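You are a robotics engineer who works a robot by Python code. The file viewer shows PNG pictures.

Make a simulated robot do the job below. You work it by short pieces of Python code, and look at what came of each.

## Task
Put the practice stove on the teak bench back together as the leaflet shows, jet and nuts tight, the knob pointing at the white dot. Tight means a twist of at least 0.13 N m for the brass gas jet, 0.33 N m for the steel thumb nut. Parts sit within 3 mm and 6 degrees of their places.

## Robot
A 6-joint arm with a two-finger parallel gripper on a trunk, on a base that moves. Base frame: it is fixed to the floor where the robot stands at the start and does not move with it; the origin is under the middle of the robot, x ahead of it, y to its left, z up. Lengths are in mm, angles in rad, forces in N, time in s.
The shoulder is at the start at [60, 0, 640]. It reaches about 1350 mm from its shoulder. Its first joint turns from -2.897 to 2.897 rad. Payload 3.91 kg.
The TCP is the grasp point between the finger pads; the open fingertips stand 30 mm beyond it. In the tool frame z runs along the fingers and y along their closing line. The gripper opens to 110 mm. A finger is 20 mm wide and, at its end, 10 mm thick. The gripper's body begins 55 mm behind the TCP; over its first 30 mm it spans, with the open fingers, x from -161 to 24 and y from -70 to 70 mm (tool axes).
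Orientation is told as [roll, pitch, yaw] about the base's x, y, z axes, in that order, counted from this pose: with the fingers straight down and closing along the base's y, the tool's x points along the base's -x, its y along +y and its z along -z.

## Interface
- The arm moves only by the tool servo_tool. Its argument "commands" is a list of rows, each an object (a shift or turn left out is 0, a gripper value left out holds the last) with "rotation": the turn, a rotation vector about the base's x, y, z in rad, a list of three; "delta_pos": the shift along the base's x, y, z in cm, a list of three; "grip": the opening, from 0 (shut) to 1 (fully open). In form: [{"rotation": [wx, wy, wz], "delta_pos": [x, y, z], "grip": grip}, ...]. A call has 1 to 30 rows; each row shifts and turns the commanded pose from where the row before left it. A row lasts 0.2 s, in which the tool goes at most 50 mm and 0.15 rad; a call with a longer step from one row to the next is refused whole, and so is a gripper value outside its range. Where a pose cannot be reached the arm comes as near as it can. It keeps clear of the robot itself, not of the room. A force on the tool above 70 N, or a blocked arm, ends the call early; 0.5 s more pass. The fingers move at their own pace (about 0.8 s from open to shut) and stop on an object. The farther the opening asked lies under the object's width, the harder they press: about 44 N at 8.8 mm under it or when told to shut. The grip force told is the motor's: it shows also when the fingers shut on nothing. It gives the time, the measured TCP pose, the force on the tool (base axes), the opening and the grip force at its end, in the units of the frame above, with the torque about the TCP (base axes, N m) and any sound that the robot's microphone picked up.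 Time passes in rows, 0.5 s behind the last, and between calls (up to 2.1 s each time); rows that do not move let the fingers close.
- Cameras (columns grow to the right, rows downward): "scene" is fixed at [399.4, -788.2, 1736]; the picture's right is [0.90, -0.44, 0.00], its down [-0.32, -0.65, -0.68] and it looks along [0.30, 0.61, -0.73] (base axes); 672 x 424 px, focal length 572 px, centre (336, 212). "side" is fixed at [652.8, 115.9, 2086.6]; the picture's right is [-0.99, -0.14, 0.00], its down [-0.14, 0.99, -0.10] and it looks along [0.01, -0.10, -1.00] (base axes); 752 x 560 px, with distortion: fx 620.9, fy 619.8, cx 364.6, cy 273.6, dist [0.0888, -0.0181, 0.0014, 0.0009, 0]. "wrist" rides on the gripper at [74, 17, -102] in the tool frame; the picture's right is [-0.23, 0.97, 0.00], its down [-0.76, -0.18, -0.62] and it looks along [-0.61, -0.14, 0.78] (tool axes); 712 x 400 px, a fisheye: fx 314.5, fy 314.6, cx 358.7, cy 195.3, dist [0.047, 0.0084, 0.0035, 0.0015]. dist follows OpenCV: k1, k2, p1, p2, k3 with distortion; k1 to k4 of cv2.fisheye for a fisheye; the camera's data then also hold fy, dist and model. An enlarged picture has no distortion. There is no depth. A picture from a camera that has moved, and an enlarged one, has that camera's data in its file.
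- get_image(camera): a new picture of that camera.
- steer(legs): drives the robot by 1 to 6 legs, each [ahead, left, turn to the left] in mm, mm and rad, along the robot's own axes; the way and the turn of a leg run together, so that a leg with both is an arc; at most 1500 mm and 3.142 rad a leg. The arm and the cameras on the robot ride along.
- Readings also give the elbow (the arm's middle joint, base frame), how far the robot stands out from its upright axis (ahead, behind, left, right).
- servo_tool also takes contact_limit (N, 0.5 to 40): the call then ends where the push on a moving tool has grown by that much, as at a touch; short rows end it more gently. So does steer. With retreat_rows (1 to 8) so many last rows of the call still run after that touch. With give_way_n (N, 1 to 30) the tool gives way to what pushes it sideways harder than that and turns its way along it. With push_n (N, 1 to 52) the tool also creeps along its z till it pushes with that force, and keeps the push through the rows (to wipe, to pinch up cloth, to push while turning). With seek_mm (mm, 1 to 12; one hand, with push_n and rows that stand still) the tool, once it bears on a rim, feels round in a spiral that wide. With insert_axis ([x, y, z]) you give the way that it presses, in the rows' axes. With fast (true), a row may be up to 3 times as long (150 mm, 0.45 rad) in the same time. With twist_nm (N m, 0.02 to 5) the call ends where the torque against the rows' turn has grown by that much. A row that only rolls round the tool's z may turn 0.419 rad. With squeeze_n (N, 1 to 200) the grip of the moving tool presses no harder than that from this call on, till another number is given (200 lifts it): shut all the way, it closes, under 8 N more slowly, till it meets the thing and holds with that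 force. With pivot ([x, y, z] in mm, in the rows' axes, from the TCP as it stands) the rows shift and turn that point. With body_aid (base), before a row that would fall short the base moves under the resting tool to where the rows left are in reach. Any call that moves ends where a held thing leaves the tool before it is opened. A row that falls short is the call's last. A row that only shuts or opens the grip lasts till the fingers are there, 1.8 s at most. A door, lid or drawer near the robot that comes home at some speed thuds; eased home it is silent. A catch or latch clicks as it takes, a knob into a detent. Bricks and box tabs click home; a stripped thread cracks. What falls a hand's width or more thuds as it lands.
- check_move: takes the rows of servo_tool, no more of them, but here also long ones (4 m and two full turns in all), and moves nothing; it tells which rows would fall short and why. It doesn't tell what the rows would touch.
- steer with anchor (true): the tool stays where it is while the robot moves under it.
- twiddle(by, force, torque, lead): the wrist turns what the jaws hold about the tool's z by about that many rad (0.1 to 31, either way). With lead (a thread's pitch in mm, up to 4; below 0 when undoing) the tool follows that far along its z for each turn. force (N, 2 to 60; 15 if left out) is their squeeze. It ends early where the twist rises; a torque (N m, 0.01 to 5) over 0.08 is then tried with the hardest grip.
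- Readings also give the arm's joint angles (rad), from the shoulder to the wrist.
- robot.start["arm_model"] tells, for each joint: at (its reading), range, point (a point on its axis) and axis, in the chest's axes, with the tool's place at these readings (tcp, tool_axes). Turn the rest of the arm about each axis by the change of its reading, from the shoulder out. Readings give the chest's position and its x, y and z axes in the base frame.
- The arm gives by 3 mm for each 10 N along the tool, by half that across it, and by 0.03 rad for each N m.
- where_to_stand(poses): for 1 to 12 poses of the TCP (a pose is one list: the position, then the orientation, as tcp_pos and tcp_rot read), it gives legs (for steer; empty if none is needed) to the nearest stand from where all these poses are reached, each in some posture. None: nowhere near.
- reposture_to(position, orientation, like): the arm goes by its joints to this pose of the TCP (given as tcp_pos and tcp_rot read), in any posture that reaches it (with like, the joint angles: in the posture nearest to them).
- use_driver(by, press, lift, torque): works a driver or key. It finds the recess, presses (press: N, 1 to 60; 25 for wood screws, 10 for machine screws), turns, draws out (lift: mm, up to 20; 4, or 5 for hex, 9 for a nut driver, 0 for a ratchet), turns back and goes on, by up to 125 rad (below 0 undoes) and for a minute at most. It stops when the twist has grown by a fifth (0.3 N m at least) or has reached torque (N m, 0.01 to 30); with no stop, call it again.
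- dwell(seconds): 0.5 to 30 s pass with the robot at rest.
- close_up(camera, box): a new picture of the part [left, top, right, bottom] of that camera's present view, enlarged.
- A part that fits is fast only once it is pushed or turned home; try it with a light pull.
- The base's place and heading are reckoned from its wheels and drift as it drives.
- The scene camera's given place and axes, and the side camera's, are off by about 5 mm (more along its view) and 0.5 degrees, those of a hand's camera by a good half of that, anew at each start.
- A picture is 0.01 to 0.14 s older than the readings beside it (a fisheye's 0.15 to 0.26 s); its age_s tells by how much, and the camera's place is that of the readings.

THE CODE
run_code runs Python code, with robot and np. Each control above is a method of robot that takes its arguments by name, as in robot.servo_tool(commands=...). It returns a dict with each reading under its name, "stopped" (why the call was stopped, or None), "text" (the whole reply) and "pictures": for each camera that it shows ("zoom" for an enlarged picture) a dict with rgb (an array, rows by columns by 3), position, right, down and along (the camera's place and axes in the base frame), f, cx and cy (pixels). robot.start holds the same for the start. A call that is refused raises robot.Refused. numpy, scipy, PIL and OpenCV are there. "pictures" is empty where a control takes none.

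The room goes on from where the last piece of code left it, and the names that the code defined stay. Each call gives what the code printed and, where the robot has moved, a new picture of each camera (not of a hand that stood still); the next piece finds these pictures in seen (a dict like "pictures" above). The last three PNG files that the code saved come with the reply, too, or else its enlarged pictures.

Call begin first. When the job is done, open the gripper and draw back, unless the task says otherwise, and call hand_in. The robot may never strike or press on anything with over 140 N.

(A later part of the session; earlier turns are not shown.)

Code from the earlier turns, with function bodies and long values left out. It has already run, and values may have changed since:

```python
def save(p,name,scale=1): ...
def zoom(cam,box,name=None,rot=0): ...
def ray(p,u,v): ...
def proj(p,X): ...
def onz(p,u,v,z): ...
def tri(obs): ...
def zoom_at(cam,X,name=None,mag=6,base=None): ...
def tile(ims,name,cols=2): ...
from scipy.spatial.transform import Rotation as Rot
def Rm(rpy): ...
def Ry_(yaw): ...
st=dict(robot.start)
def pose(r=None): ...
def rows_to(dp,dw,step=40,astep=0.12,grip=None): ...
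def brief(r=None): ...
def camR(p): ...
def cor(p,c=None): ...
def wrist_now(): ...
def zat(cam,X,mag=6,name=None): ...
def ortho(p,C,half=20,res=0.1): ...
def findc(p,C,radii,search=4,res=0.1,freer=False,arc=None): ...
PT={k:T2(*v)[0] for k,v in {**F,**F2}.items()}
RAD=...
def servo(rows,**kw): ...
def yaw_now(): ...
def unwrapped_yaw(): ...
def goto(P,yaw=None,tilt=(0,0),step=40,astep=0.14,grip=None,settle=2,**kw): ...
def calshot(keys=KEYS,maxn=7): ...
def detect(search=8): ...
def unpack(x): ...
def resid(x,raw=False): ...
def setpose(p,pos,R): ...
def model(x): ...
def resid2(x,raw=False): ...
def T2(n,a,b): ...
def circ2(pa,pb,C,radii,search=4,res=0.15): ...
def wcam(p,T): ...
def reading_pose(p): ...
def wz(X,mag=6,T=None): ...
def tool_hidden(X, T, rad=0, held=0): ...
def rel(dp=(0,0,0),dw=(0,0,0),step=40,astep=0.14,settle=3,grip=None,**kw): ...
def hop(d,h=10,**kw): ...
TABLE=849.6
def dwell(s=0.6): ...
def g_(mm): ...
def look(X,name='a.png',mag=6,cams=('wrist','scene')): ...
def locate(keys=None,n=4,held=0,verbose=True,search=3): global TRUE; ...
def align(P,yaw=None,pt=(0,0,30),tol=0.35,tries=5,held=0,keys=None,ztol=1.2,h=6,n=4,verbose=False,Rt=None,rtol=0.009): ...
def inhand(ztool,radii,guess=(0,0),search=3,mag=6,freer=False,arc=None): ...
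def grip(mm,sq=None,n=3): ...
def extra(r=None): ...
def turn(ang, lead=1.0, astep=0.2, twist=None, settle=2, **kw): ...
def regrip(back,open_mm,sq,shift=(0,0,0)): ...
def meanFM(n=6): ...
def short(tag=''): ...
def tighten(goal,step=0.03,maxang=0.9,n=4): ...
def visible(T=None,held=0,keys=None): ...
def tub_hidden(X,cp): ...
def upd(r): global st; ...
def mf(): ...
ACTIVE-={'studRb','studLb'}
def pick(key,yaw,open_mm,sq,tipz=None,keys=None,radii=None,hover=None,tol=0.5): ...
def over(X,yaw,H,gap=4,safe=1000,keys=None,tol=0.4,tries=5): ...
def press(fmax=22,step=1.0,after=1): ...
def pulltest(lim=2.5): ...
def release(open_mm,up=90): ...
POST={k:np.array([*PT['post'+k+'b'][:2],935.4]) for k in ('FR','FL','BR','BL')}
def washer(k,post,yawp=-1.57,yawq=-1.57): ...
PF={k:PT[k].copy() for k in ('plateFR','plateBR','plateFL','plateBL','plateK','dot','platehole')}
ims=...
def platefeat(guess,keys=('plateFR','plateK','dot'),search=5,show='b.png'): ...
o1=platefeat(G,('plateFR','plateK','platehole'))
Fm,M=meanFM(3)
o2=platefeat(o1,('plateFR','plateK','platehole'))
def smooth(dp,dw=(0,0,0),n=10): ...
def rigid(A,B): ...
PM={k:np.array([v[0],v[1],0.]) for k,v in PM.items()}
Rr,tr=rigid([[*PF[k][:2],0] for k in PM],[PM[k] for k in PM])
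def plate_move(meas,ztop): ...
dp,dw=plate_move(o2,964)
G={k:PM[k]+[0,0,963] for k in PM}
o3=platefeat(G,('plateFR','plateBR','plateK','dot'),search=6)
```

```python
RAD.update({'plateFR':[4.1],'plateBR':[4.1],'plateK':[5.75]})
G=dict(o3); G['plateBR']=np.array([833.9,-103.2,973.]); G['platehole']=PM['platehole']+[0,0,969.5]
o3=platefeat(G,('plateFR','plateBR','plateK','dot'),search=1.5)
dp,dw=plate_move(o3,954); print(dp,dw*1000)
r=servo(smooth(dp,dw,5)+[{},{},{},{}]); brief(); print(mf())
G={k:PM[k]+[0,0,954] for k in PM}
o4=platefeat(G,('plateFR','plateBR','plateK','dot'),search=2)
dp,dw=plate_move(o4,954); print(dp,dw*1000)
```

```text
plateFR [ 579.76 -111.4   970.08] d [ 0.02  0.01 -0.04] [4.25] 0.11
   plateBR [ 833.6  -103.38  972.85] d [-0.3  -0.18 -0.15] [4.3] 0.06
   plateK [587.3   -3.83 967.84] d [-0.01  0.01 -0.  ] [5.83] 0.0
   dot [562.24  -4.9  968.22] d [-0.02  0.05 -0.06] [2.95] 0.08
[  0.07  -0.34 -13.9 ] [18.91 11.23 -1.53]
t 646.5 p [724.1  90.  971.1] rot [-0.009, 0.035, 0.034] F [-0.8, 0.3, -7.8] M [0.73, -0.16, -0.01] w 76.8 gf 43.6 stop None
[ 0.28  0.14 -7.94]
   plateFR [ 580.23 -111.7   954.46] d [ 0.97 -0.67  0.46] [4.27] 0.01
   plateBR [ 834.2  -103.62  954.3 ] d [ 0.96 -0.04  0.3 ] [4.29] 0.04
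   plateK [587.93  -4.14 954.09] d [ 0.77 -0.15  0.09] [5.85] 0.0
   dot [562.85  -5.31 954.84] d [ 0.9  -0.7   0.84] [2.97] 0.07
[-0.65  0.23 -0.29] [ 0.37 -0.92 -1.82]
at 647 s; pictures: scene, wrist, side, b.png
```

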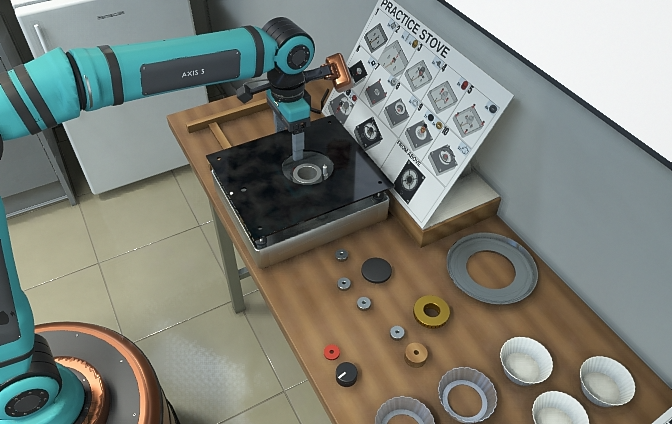

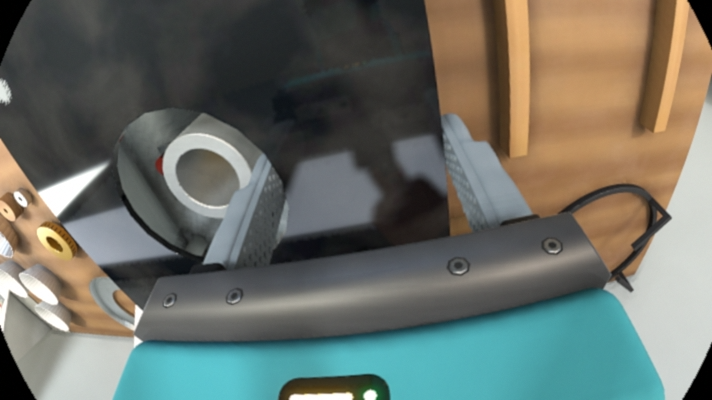

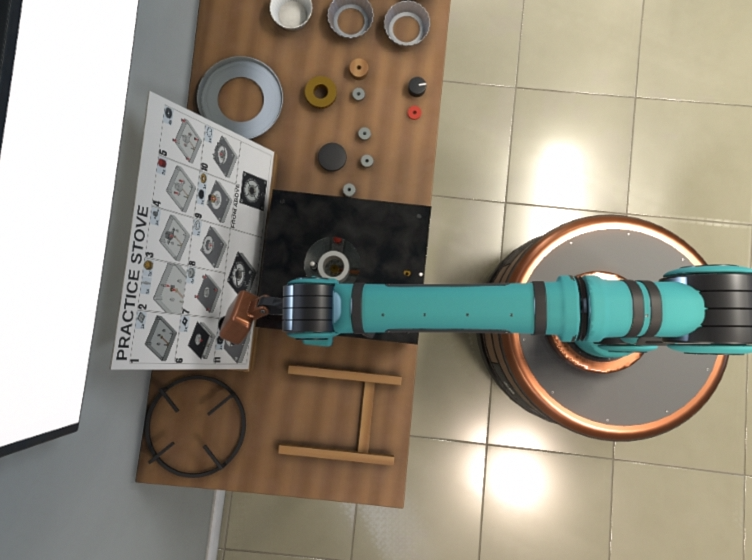

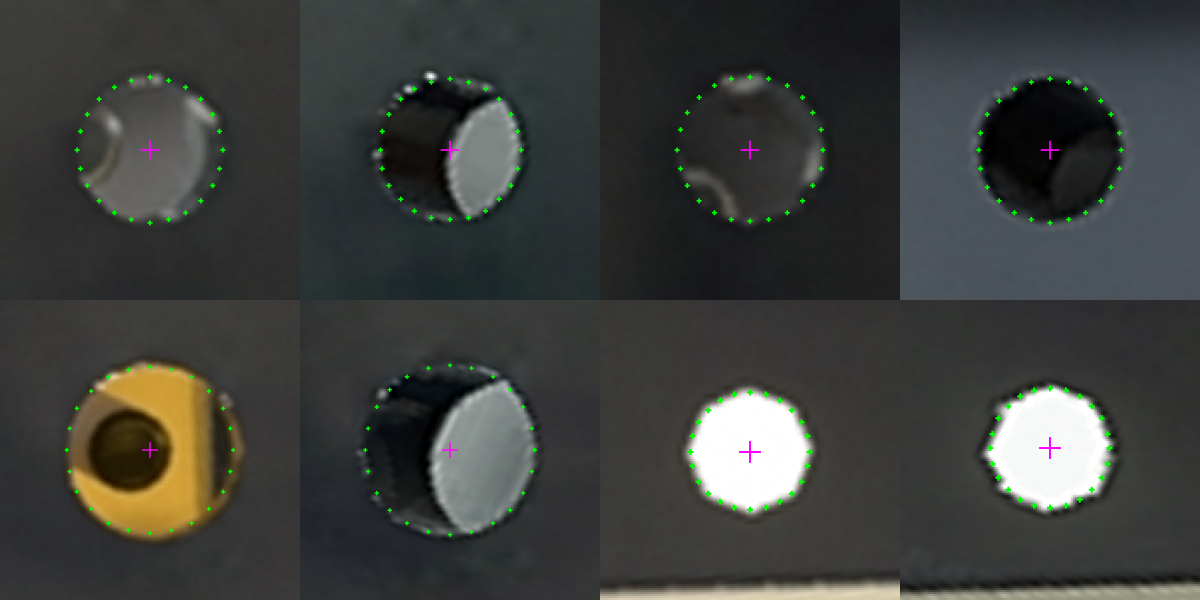

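```python
dp,dw=plate_move(o4,943.5)
r=servo(smooth(dp,dw*0.8,5)+[{},{},{},{}],contact_limit=5); brief(); print(mf())
G={k:PM[k]+[0,0,943.5] for k in PM}
o5=platefeat(G,('plateFR','plateBR','dot'),search=1.8)
dp,dw=plate_move(o5,943.5); print(dp,dw*1000)
err=max(np.linalg.norm((o5[k]-PM[k])[:2]) for k in ('plateFR','plateBR'))
if err<1.0 and not st['stopped']:
    r=rel((dp[0]*0.2,dp[1]*0.2,-21),step=1.2,contact_limit=5,settle=3); brief(); print(mf())
    z=st['tcp_pos'][2]-17
    G={k:PM[k]+[0,0,z] for k in PM}
    o6=platefeat(G,('dot',),search=4,show='c.png')
    tile([zat('scene',[700,0,925],mag=3)['rgb'],zat('side',[700,0,925],mag=3.5)['rgb']],'a.png')
```

```text
t 648.5 p [723.6  90.4 959.5] rot [-0.009, 0.035, 0.034] F [-0.1, 0.0, -7.9] M [0.72, -0.17, 0.03] w 76.8 gf 43.4 stop None
[ 0.14 -0.22 -8.1 ]
   plateFR [ 578.76 -111.35  943.96] d [-0.51 -0.32  0.46] [4.11] 0.12
   plateBR [ 832.92 -102.75  943.4 ] d [-0.31  0.84 -0.1 ] [4.08] 0.03
   dot [561.43  -4.58 944.04] d [-0.53  0.03  0.54] [2.96] 0.09
[ 0.95 -0.4  -0.22] [-0.44 -2.22 -3.3 ]
STOPPED: stopped in row 18: the force on the tool changed by as much as was asked; the commanded pose now lies on the row's line, as far along as the tool got
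t 652.6 p [723.5  91.1 940.8] rot [-0.01, 0.036, 0.036] F [1.1, -0.5, -7.1] M [0.76, -0.08, 0.06] w 76.8 gf 43.4 stop stopped in row 18: the force on the tool changed by as much as was asked; the commanded pose now lies on the row's line, as far along as the tool got
[ 1.1 -0.5 -7.1]
   dot [561.38  -4.72 926.24] d [-0.58 -0.1   2.44] [2.97] 0.07
at 653 s; pictures: scene, wrist, side, b.png, c.png, a.png
```

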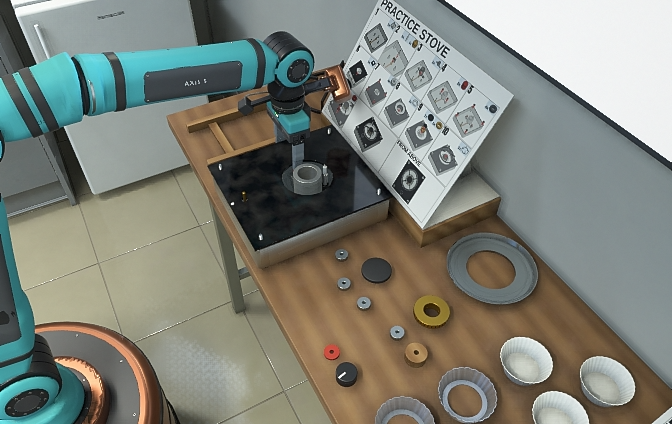

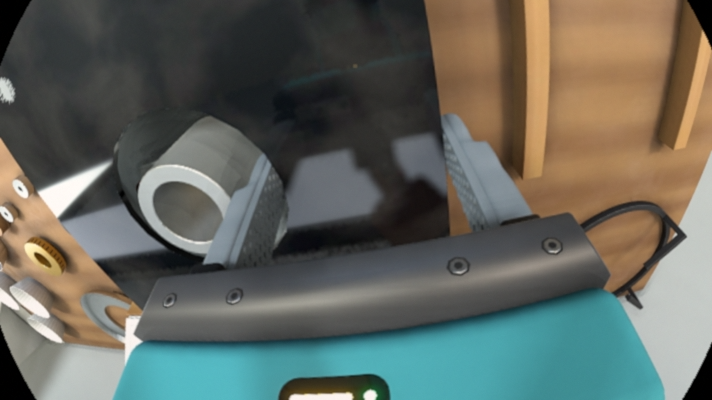

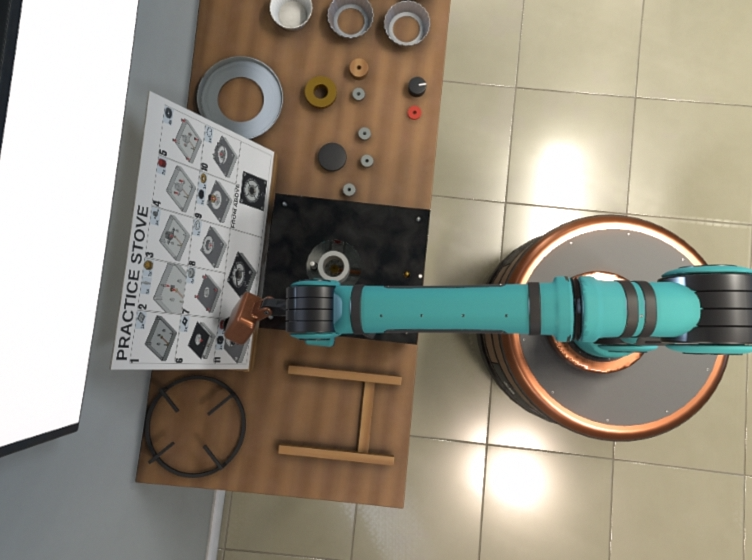

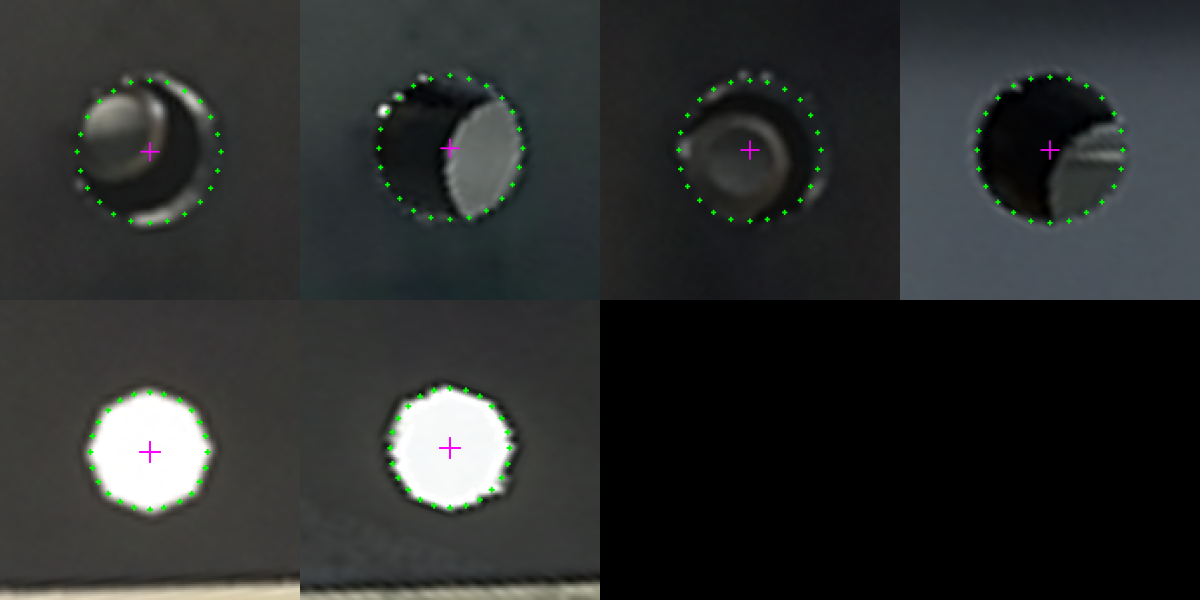

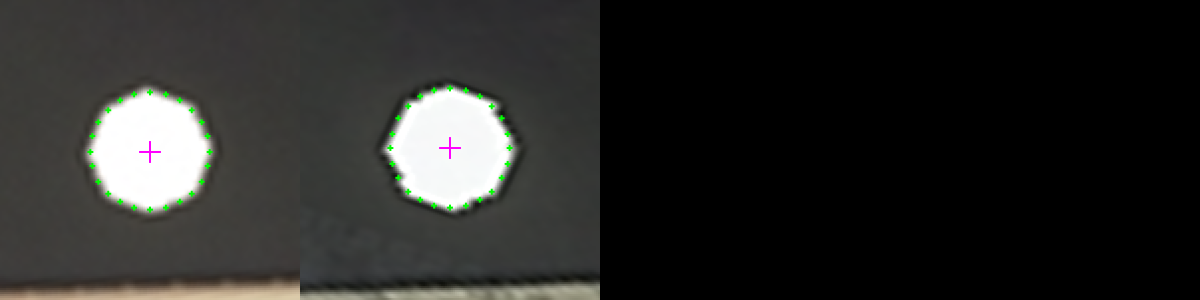

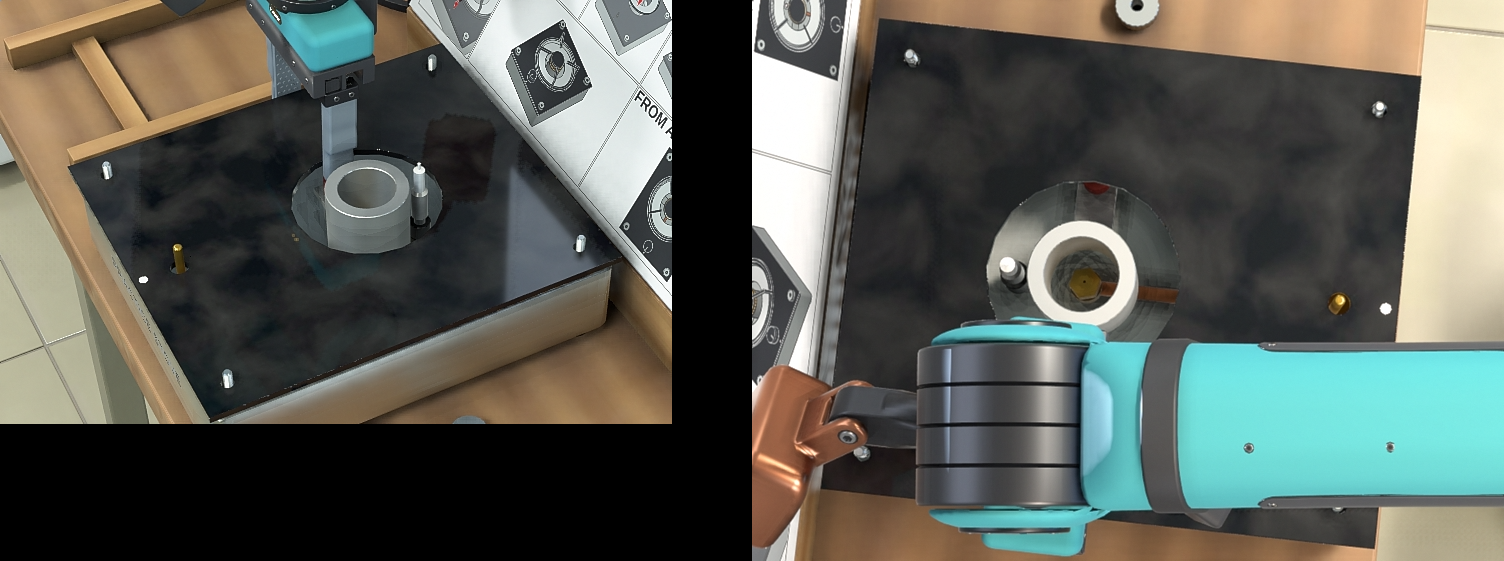

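```python
r=rel((0,0,-2.2),step=0.6); print(mf(),st['moment'])
servo([{'grip':g_(83)},{},{},{}]); print(mf(),st['width'],st['tcp_pos'],st['tcp_rot'])
r=rel((0,0,36),step=3,contact_limit=4); brief()
if not r['stopped']:
    rel((0,0,60)); goto([680,-200,1040],-1.57); goto([660,-330,1040],-1.57); dwell()
    G={k:PM[k]+[0,0,925] for k in PM}
    o7=platefeat(G,('dot','platehole'),search=3,show='c.png')
    tile([zat('scene',[700,0,925],mag=3)['rgb'],zat('side',[700,0,925],mag=3.5)['rgb']],'a.png')
```

```text
[ 0.95 -1.18 -0.69] [0.98, 0.02, 0.04]
[ 0.17  0.2  -0.83] 82.7 [723.1, 91.4, 940.8] [-0.008, 0.039, 0.036]
t 659.6 p [723.4  87.4 974.9] rot [-0.008, 0.039, 0.036] F [0.2, -0.5, 0.6] M [-0.02, 0.01, 0.01] w 82.7 gf 0.1 stop None
   dot [561.49  -4.39 926.22] d [-0.46  0.23  1.22] [2.96] 0.09
   platehole [722.09   1.83 926.53] d [-3.11  1.41  1.53] [51.72] 2.38
at 666 s; pictures: scene, wrist, side, c.png, a.png
```

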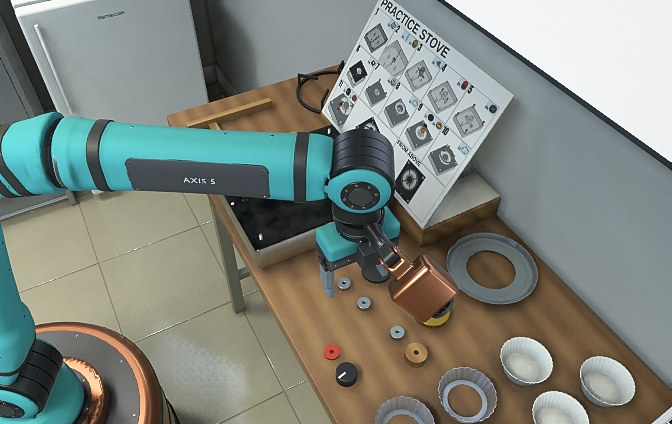

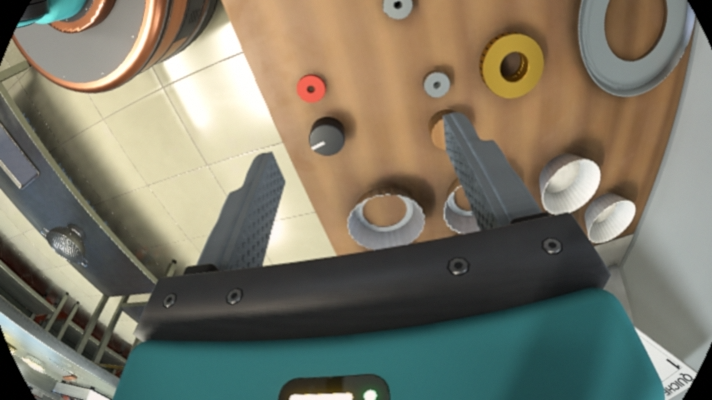

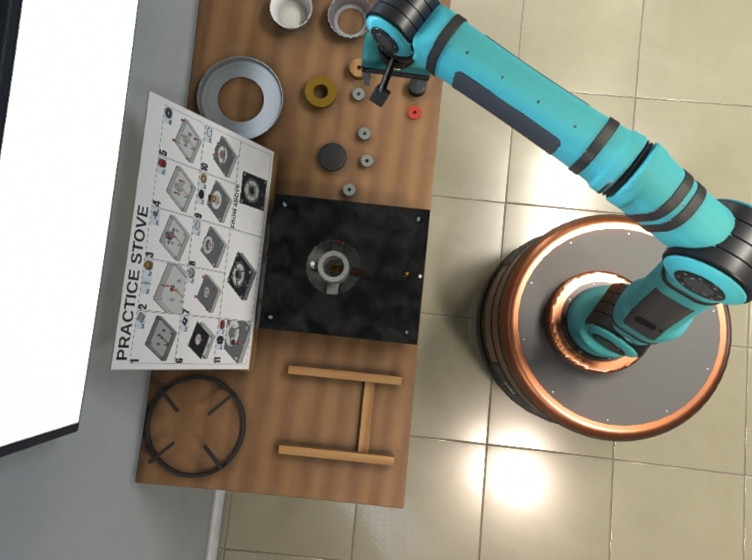

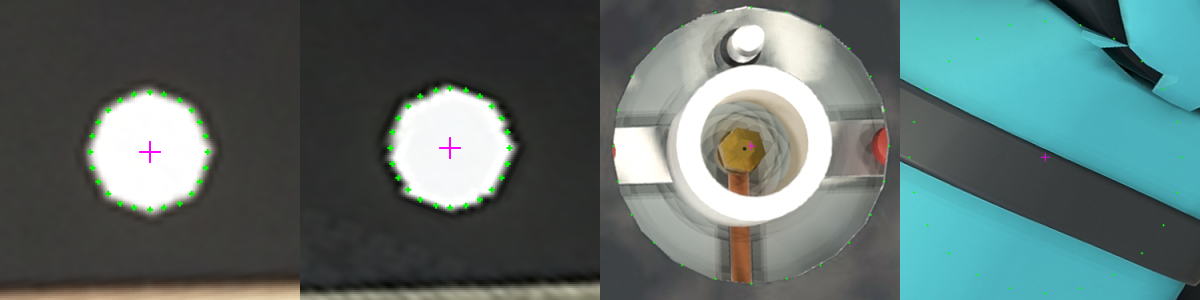

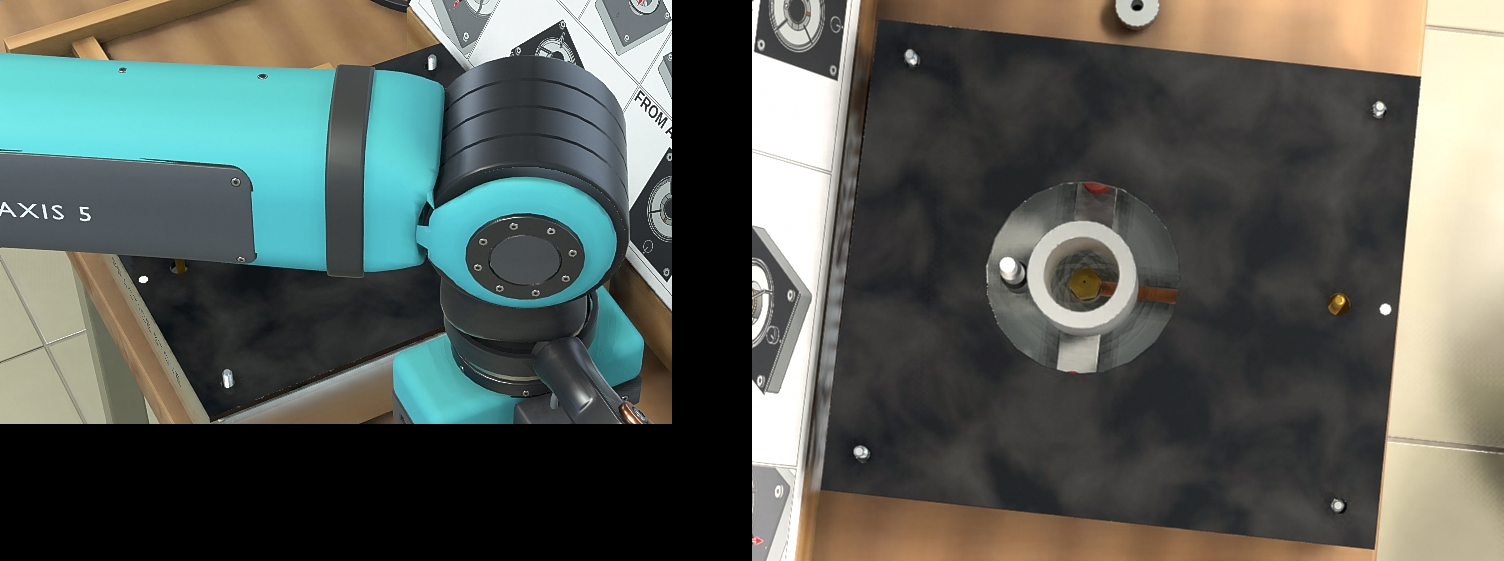

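```python
for k in POST: PT['top'+k]=POST[k].copy(); RAD['top'+k]=[2.0]
PT['dot']=o7['dot'].copy(); RAD['dot']=[2.97]
PT['cupS']=np.array([725.2,0.45,935.6]); RAD['cupS']=[28.8,20]
X,rs,ov,s=findc(cor(zat('side',PT['cupS'])),PT['cupS'],RAD['cupS'],res=0.15); print(X); PT['cupS']=X
ACTIVE|={'dot','cupS'}; print(ACTIVE)
res=pick('n1',-1.57,38,25,tipz=TABLE+2.2); H=res[0]; print(H)
T=over(POST['FR'],2.4,H,gap=32,safe=1020,keys=['topFR'],tol=0.35)
look(POST['FR']);
```

```text
[724.69   0.91 935.6 ]
{'n4', 'crown', 'dot', 'cupS', 'n2', 'n3', 'rw', 'n1'}
  align err [2.23 0.53 0.68] rot [ 0.55  0.91 -1.47]
  align err [-0.76  0.62  0.45] rot [ 0.98  1.81 -0.64]
  align err [-0.07  0.58 -0.44] rot [ 0.26  1.44 -2.28]
  align: not within tolerance
locate ['n1'] P [ 721.54 -163.82  881.49] rpy(mrad) [    0.32    -0.3  -1569.29] d [ 1.2   1.49 -0.53] maxres 0.02
in tool before grip [-0.65 -1.02 20.47] tip z 851.4901151121013
w 23.5 gf 25.3 [0.3, 0.5, 0.0]
in hand [ 0.4   0.23 20.47] w 23.5
[ 0.4   0.23 31.89]
locate ['topFR'] P [ 578.49 -111.1  1007.54] rpy(mrad) [  -3.67    1.69 2405.4 ] d [-0.27 -0.26 -0.02] maxres 0.01
  align err [ 0.52  0.46 -8.25] rot [-1.57  3.72 -5.4 ]
locate ['topFR'] P [ 579.66 -110.93  999.18] rpy(mrad) [  -2.85    1.38 2405.21] d [-0.34  0.41  0.22] maxres 0.01
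  align err [-0.63  0.3   0.11] rot [-1.17  2.94 -5.21]
locate ['topFR'] P [ 579.44 -111.52  998.92] rpy(mrad) [  -2.75    1.44 2405.24] d [-0.71 -0.03  0.1 ] maxres 0.01
  align err [-0.4   0.9   0.37] rot [-1.06  2.92 -5.24]
locate ['topFR'] P [ 578.77 -110.8   999.44] rpy(mrad) [  -2.73    1.74 2405.37] d [-0.63 -0.19  0.04] maxres 0.01
  align err [ 0.25  0.18 -0.15] rot [-0.85  3.13 -5.38]
at 697 s; pictures: scene, wrist, side, hand.png, b.png, a.png
```

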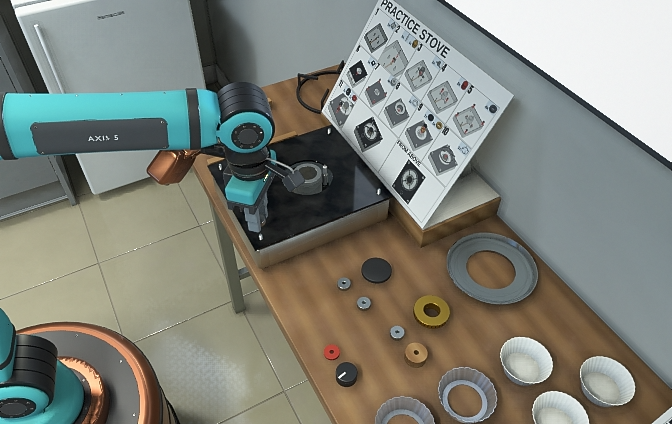

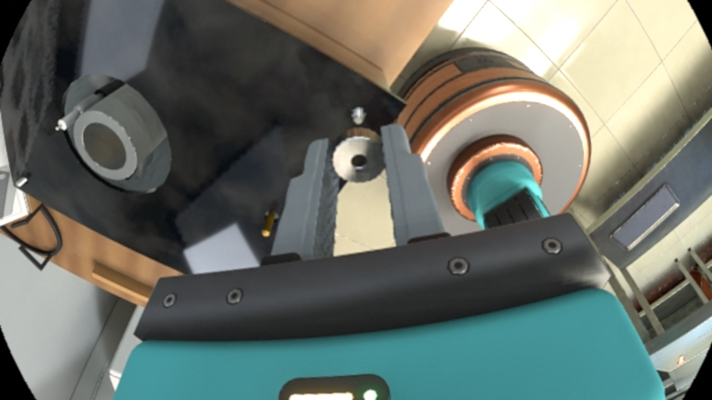

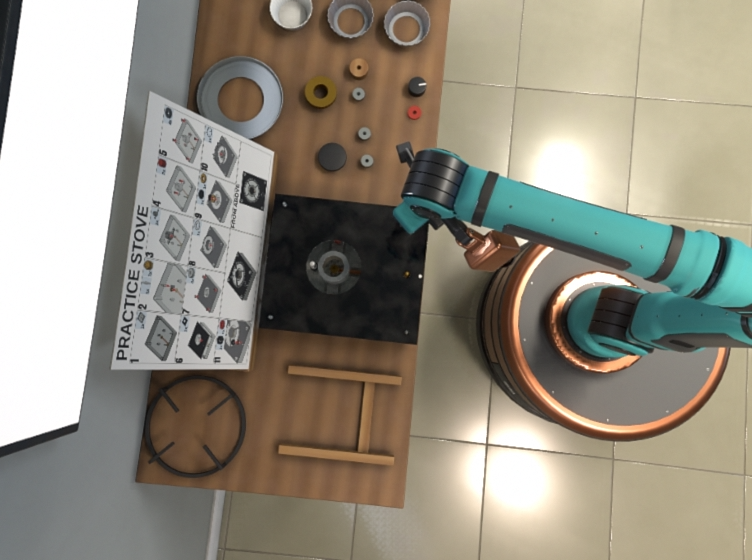

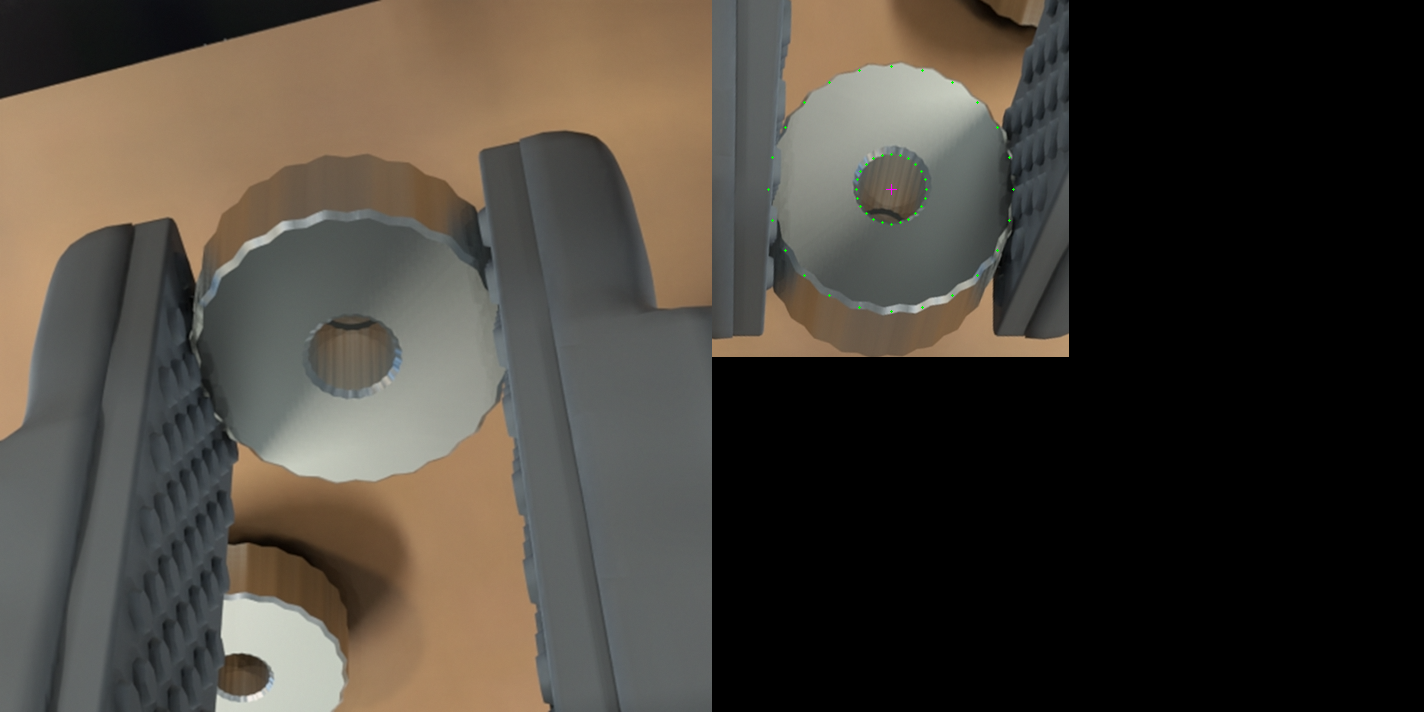

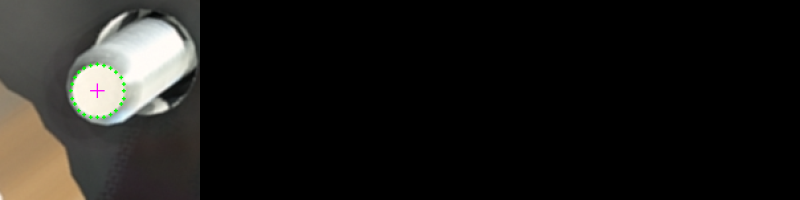

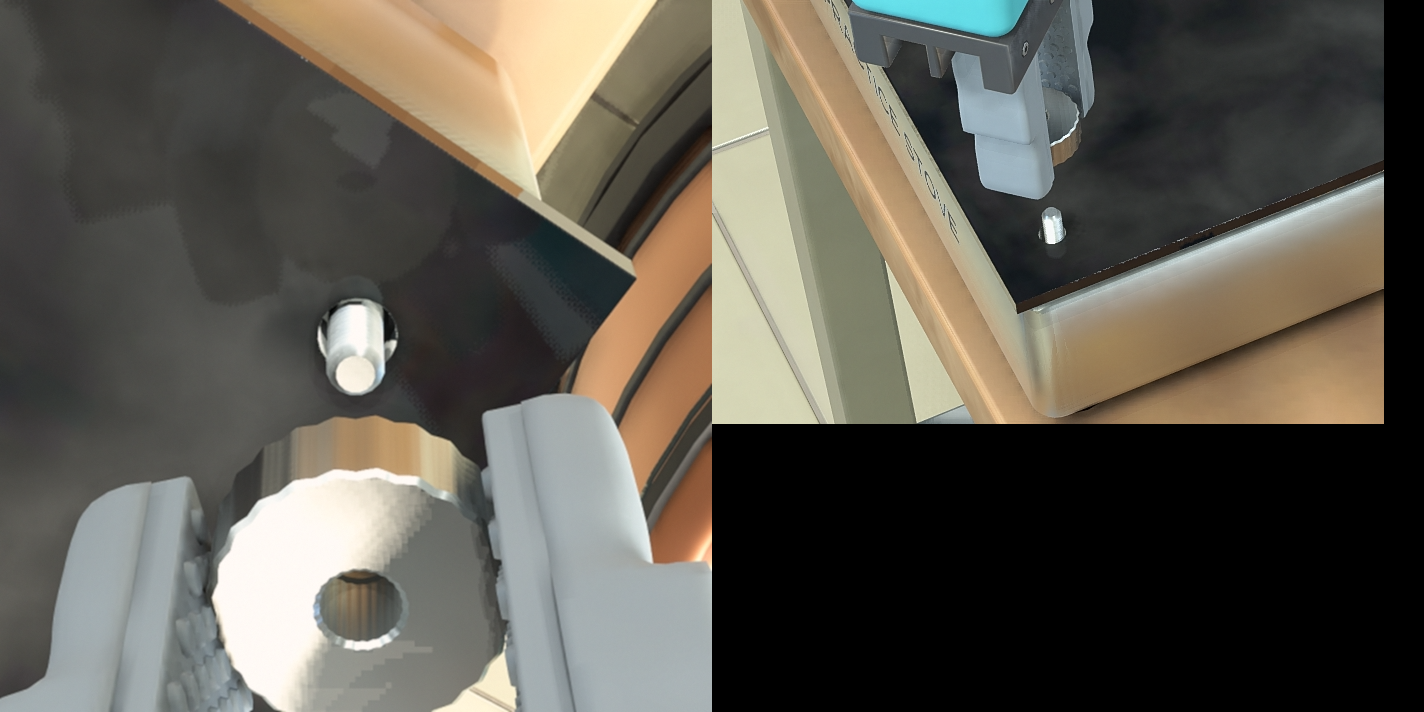

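```python
rel((0,0,-28),step=5,settle=1)
r=rel((0,0,-14),step=0.8,contact_limit=3); dwell(); print(mf(),'nut bottom',st['tcp_pos'][2]-H[2],st['tcp_pos'])
for i in range(4):
    turn(1.2,twist=0.12,astep=0.15); short('turn'); print('   ',mf())
    if st['stopped']: break
dwell(); print(inhand(20.47,RAD['n1'])[0]); look(POST['FR']);
```

```text
STOPPED: stopped in row 14: the force on the tool changed by as much as was asked; the commanded pose now lies on the row's line, as far along as the tool got
[-0.01 -0.85  0.42] nut bottom 929.2098848878987 [578.8, -110.6, 961.1]
turn z 961.4 yaw 1.21 F [2.1, 2.6, 0.5] Mz 0.04 w 22.5 []
    [ 2.45  1.84 -0.23]
turn z 961.2 yaw 0.00 F [6.9, -4.0, -2.1] Mz 0.04 w 22.5 []
    [ 5.55 -2.5  -2.5 ]
turn z 960.5 yaw -1.20 F [5.6, -5.4, -2.7] Mz 0.01 w 22.5 []
    [ 5.25 -5.99 -3.44]
turn z 960.5 yaw -2.40 F [-1.7, -2.3, -3.2] Mz 0.0 w 22.5 []
    [-1.3  -2.88 -2.99]
[ 1.27  0.37 20.47]
at 712 s; pictures: scene, wrist, side, a.png
```

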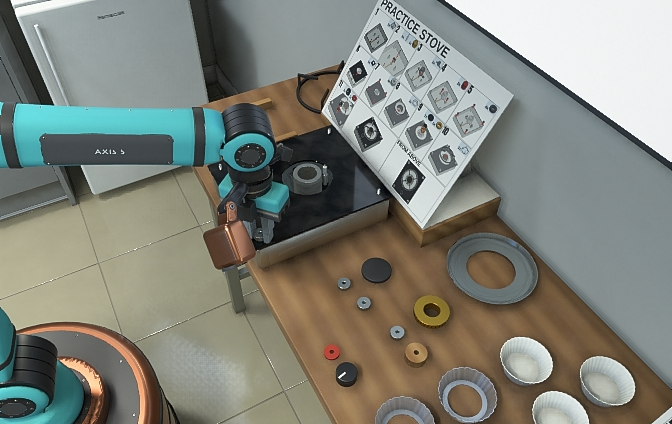

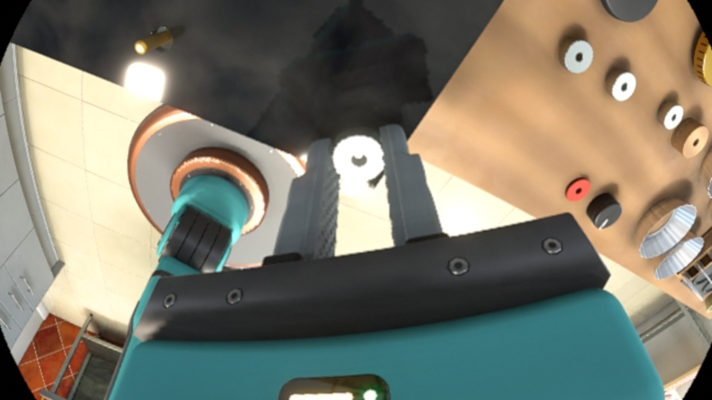

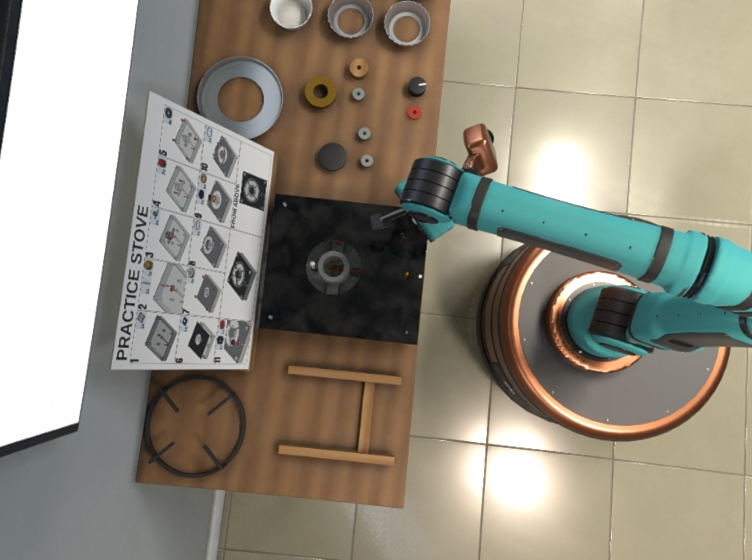

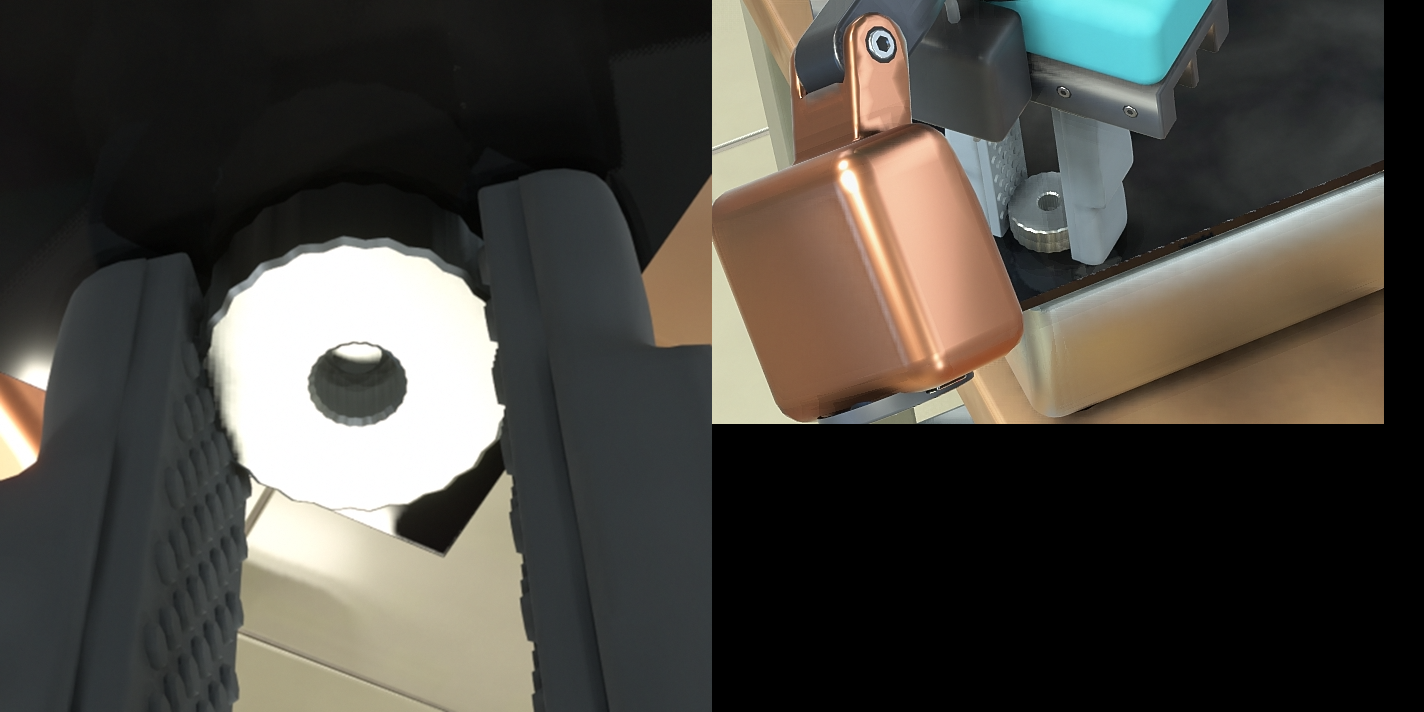

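```python
def rundown(y_hi,y_lo,maxs=30,twist=0.12,ztarget=958.3):
    tot=0; Fa=[]
    for i in range(maxs):
        sh=np.zeros(3)
        if len(Fa)>=2:
            m=np.mean(Fa[-2:],0)
            if np.hypot(m[0],m[1])>2.0: sh[:2]=np.clip(m[:2]*0.1,-0.5,0.5)
        if st['tcp_pos'][2]>ztarget+1.2: sh[2]=-0.9
        r=regrip(y_hi-unwrapped_yaw(),33,15,shift=sh)
        if r['stopped']: return False
        Fa.append(mf()); y0=unwrapped_yaw()
        turn(y0-y_lo,twist=twist,astep=0.15); tot+=y0-unwrapped_yaw(); Fa.append(mf()); short('turn %.1f'%tot)
        if st['stopped']: return True
    return False
print(rundown(0.0,-2.4,maxs=12)); dwell(); look(POST['FR']);
```

```text
turn 2.4 z 961.3 yaw -2.40 F [3.8, -2.3, 0.5] Mz 0.04 w 22.8 []
turn 4.8 z 959.5 yaw -2.40 F [-0.1, -1.1, 0.2] Mz 0.05 w 22.6 []
turn 7.2 z 959.4 yaw -2.41 F [2.5, 2.7, 0.5] Mz -0.01 w 22.7 []
turn 9.6 z 959.7 yaw -2.40 F [2.9, 2.3, -0.6] Mz 0.03 w 22.7 []
turn 12.0 z 958.8 yaw -2.40 F [2.6, 3.3, 0.0] Mz 0.02 w 22.9 []
turn 14.4 z 959.4 yaw -2.40 F [5.4, 0.9, 0.5] Mz 0.05 w 22.6 []
STOPPED: stopped in row 3: the torque grew by the amount asked; the commanded pose is now the measured one
turn 14.5 z 958.7 yaw -0.12 F [-0.4, -0.6, 1.4] Mz -0.08 w 22.9 []
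True
at 771 s; pictures: scene, wrist, side, a.png
```

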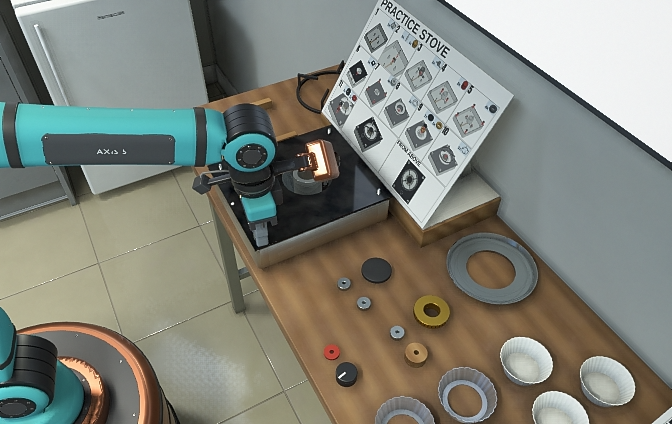

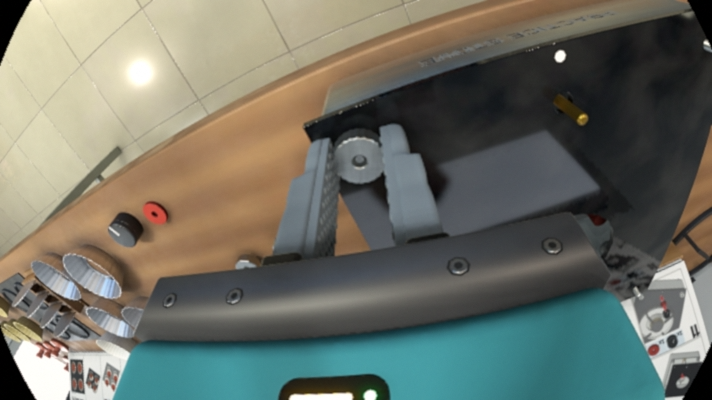

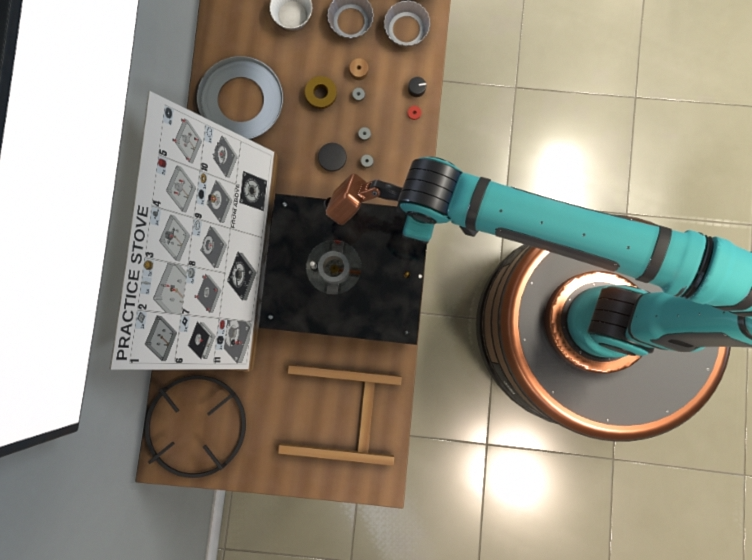

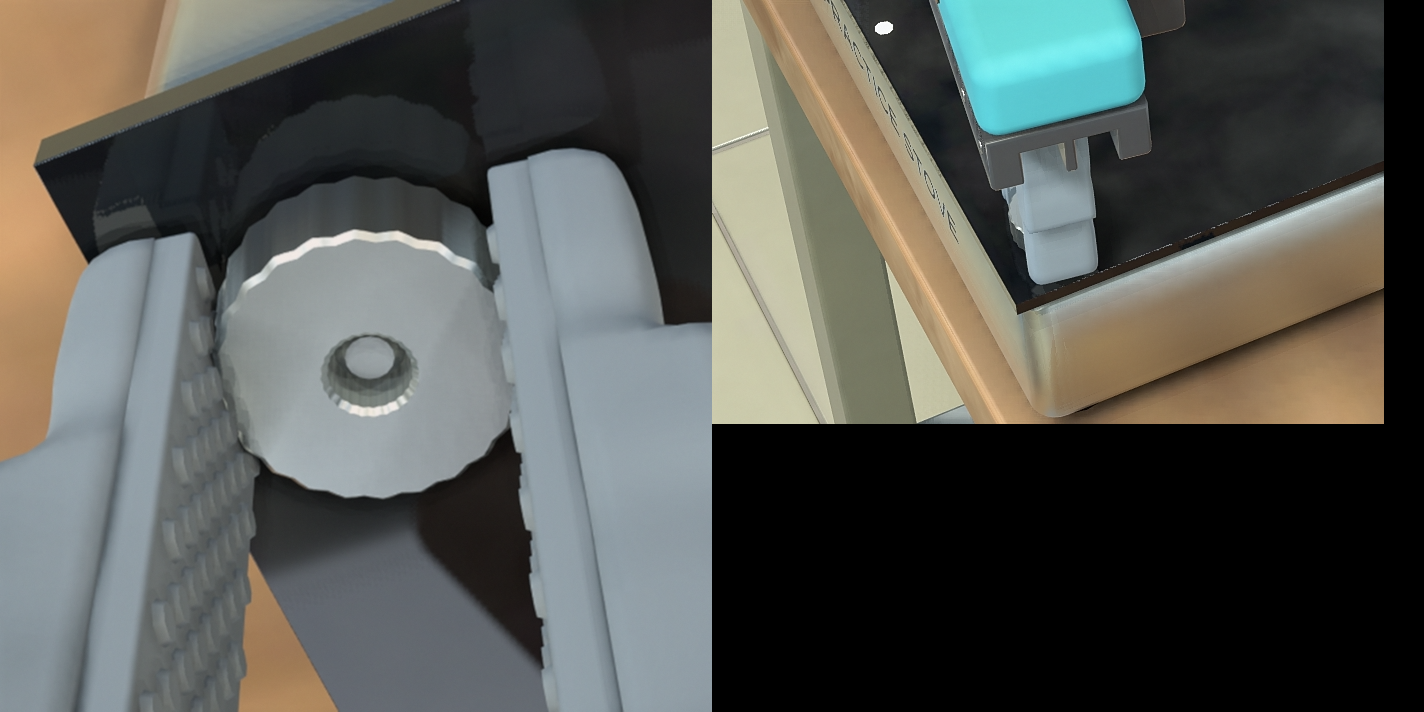

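```python
def tighten(goal,step=0.04,maxang=0.9,ymin=-9):
    servo([{'grip':0.0},{},{},{}],squeeze_n=200); y0=unwrapped_yaw(); log=[]
    for i in range(int(maxang/step)):
        if unwrapped_yaw()-step<ymin: print('  yaw limit'); return False,log
        servo([{'rotation':[0,0,-step/2]},{'rotation':[0,0,-step/2]},{}]); m0=st['moment'][2]; heard='heard' in st['text']
        dwell(0.5); m1=st['moment'][2]; log.append((round(y0-unwrapped_yaw(),3),m0,m1))
        if heard or 'heard' in st['text']: print('SOUND'); break
        if len(log)>=2 and (log[-1][1]+log[-2][1])/2>=goal: print('  ',log); return True,log
    print('  ',log); return False,log
ok,log=tighten(0.44,maxang=0.8); print(ok,st['width'],mf()); look(POST['FR']);
```

```text
[(np.float64(0.038), 0.14, 0.07), (np.float64(0.073), 0.12, 0.06), (np.float64(0.115), 0.12, 0.09), (np.float64(0.152), 0.15, 0.06), (np.float64(0.196), 0.13, 0.06), (np.float64(0.232), 0.13, 0.12), (np.float64(0.276), 0.14, 0.1), (np.float64(0.315), 0.15, 0.08), (np.float64(0.354), 0.16, 0.12), (np.float64(0.392), 0.16, 0.09), (np.float64(0.435), 0.15, 0.1), (np.float64(0.477), 0.18, 0.05), (np.float64(0.52), 0.2, 0.11), (np.float64(0.556), 0.19, 0.08), (np.float64(0.599), 0.18, 0.11), (np.float64(0.634), 0.19, 0.07), (np.float64(0.675), 0.18, 0.1), (np.float64(0.715), 0.16, 0.09), (np.float64(0.755), 0.18, 0.1), (np.float64(0.796), 0.21, 0.07)]
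False 21.9 [-0.17  0.07  0.3 ]
at 798 s; pictures: scene, wrist, side, a.png
```

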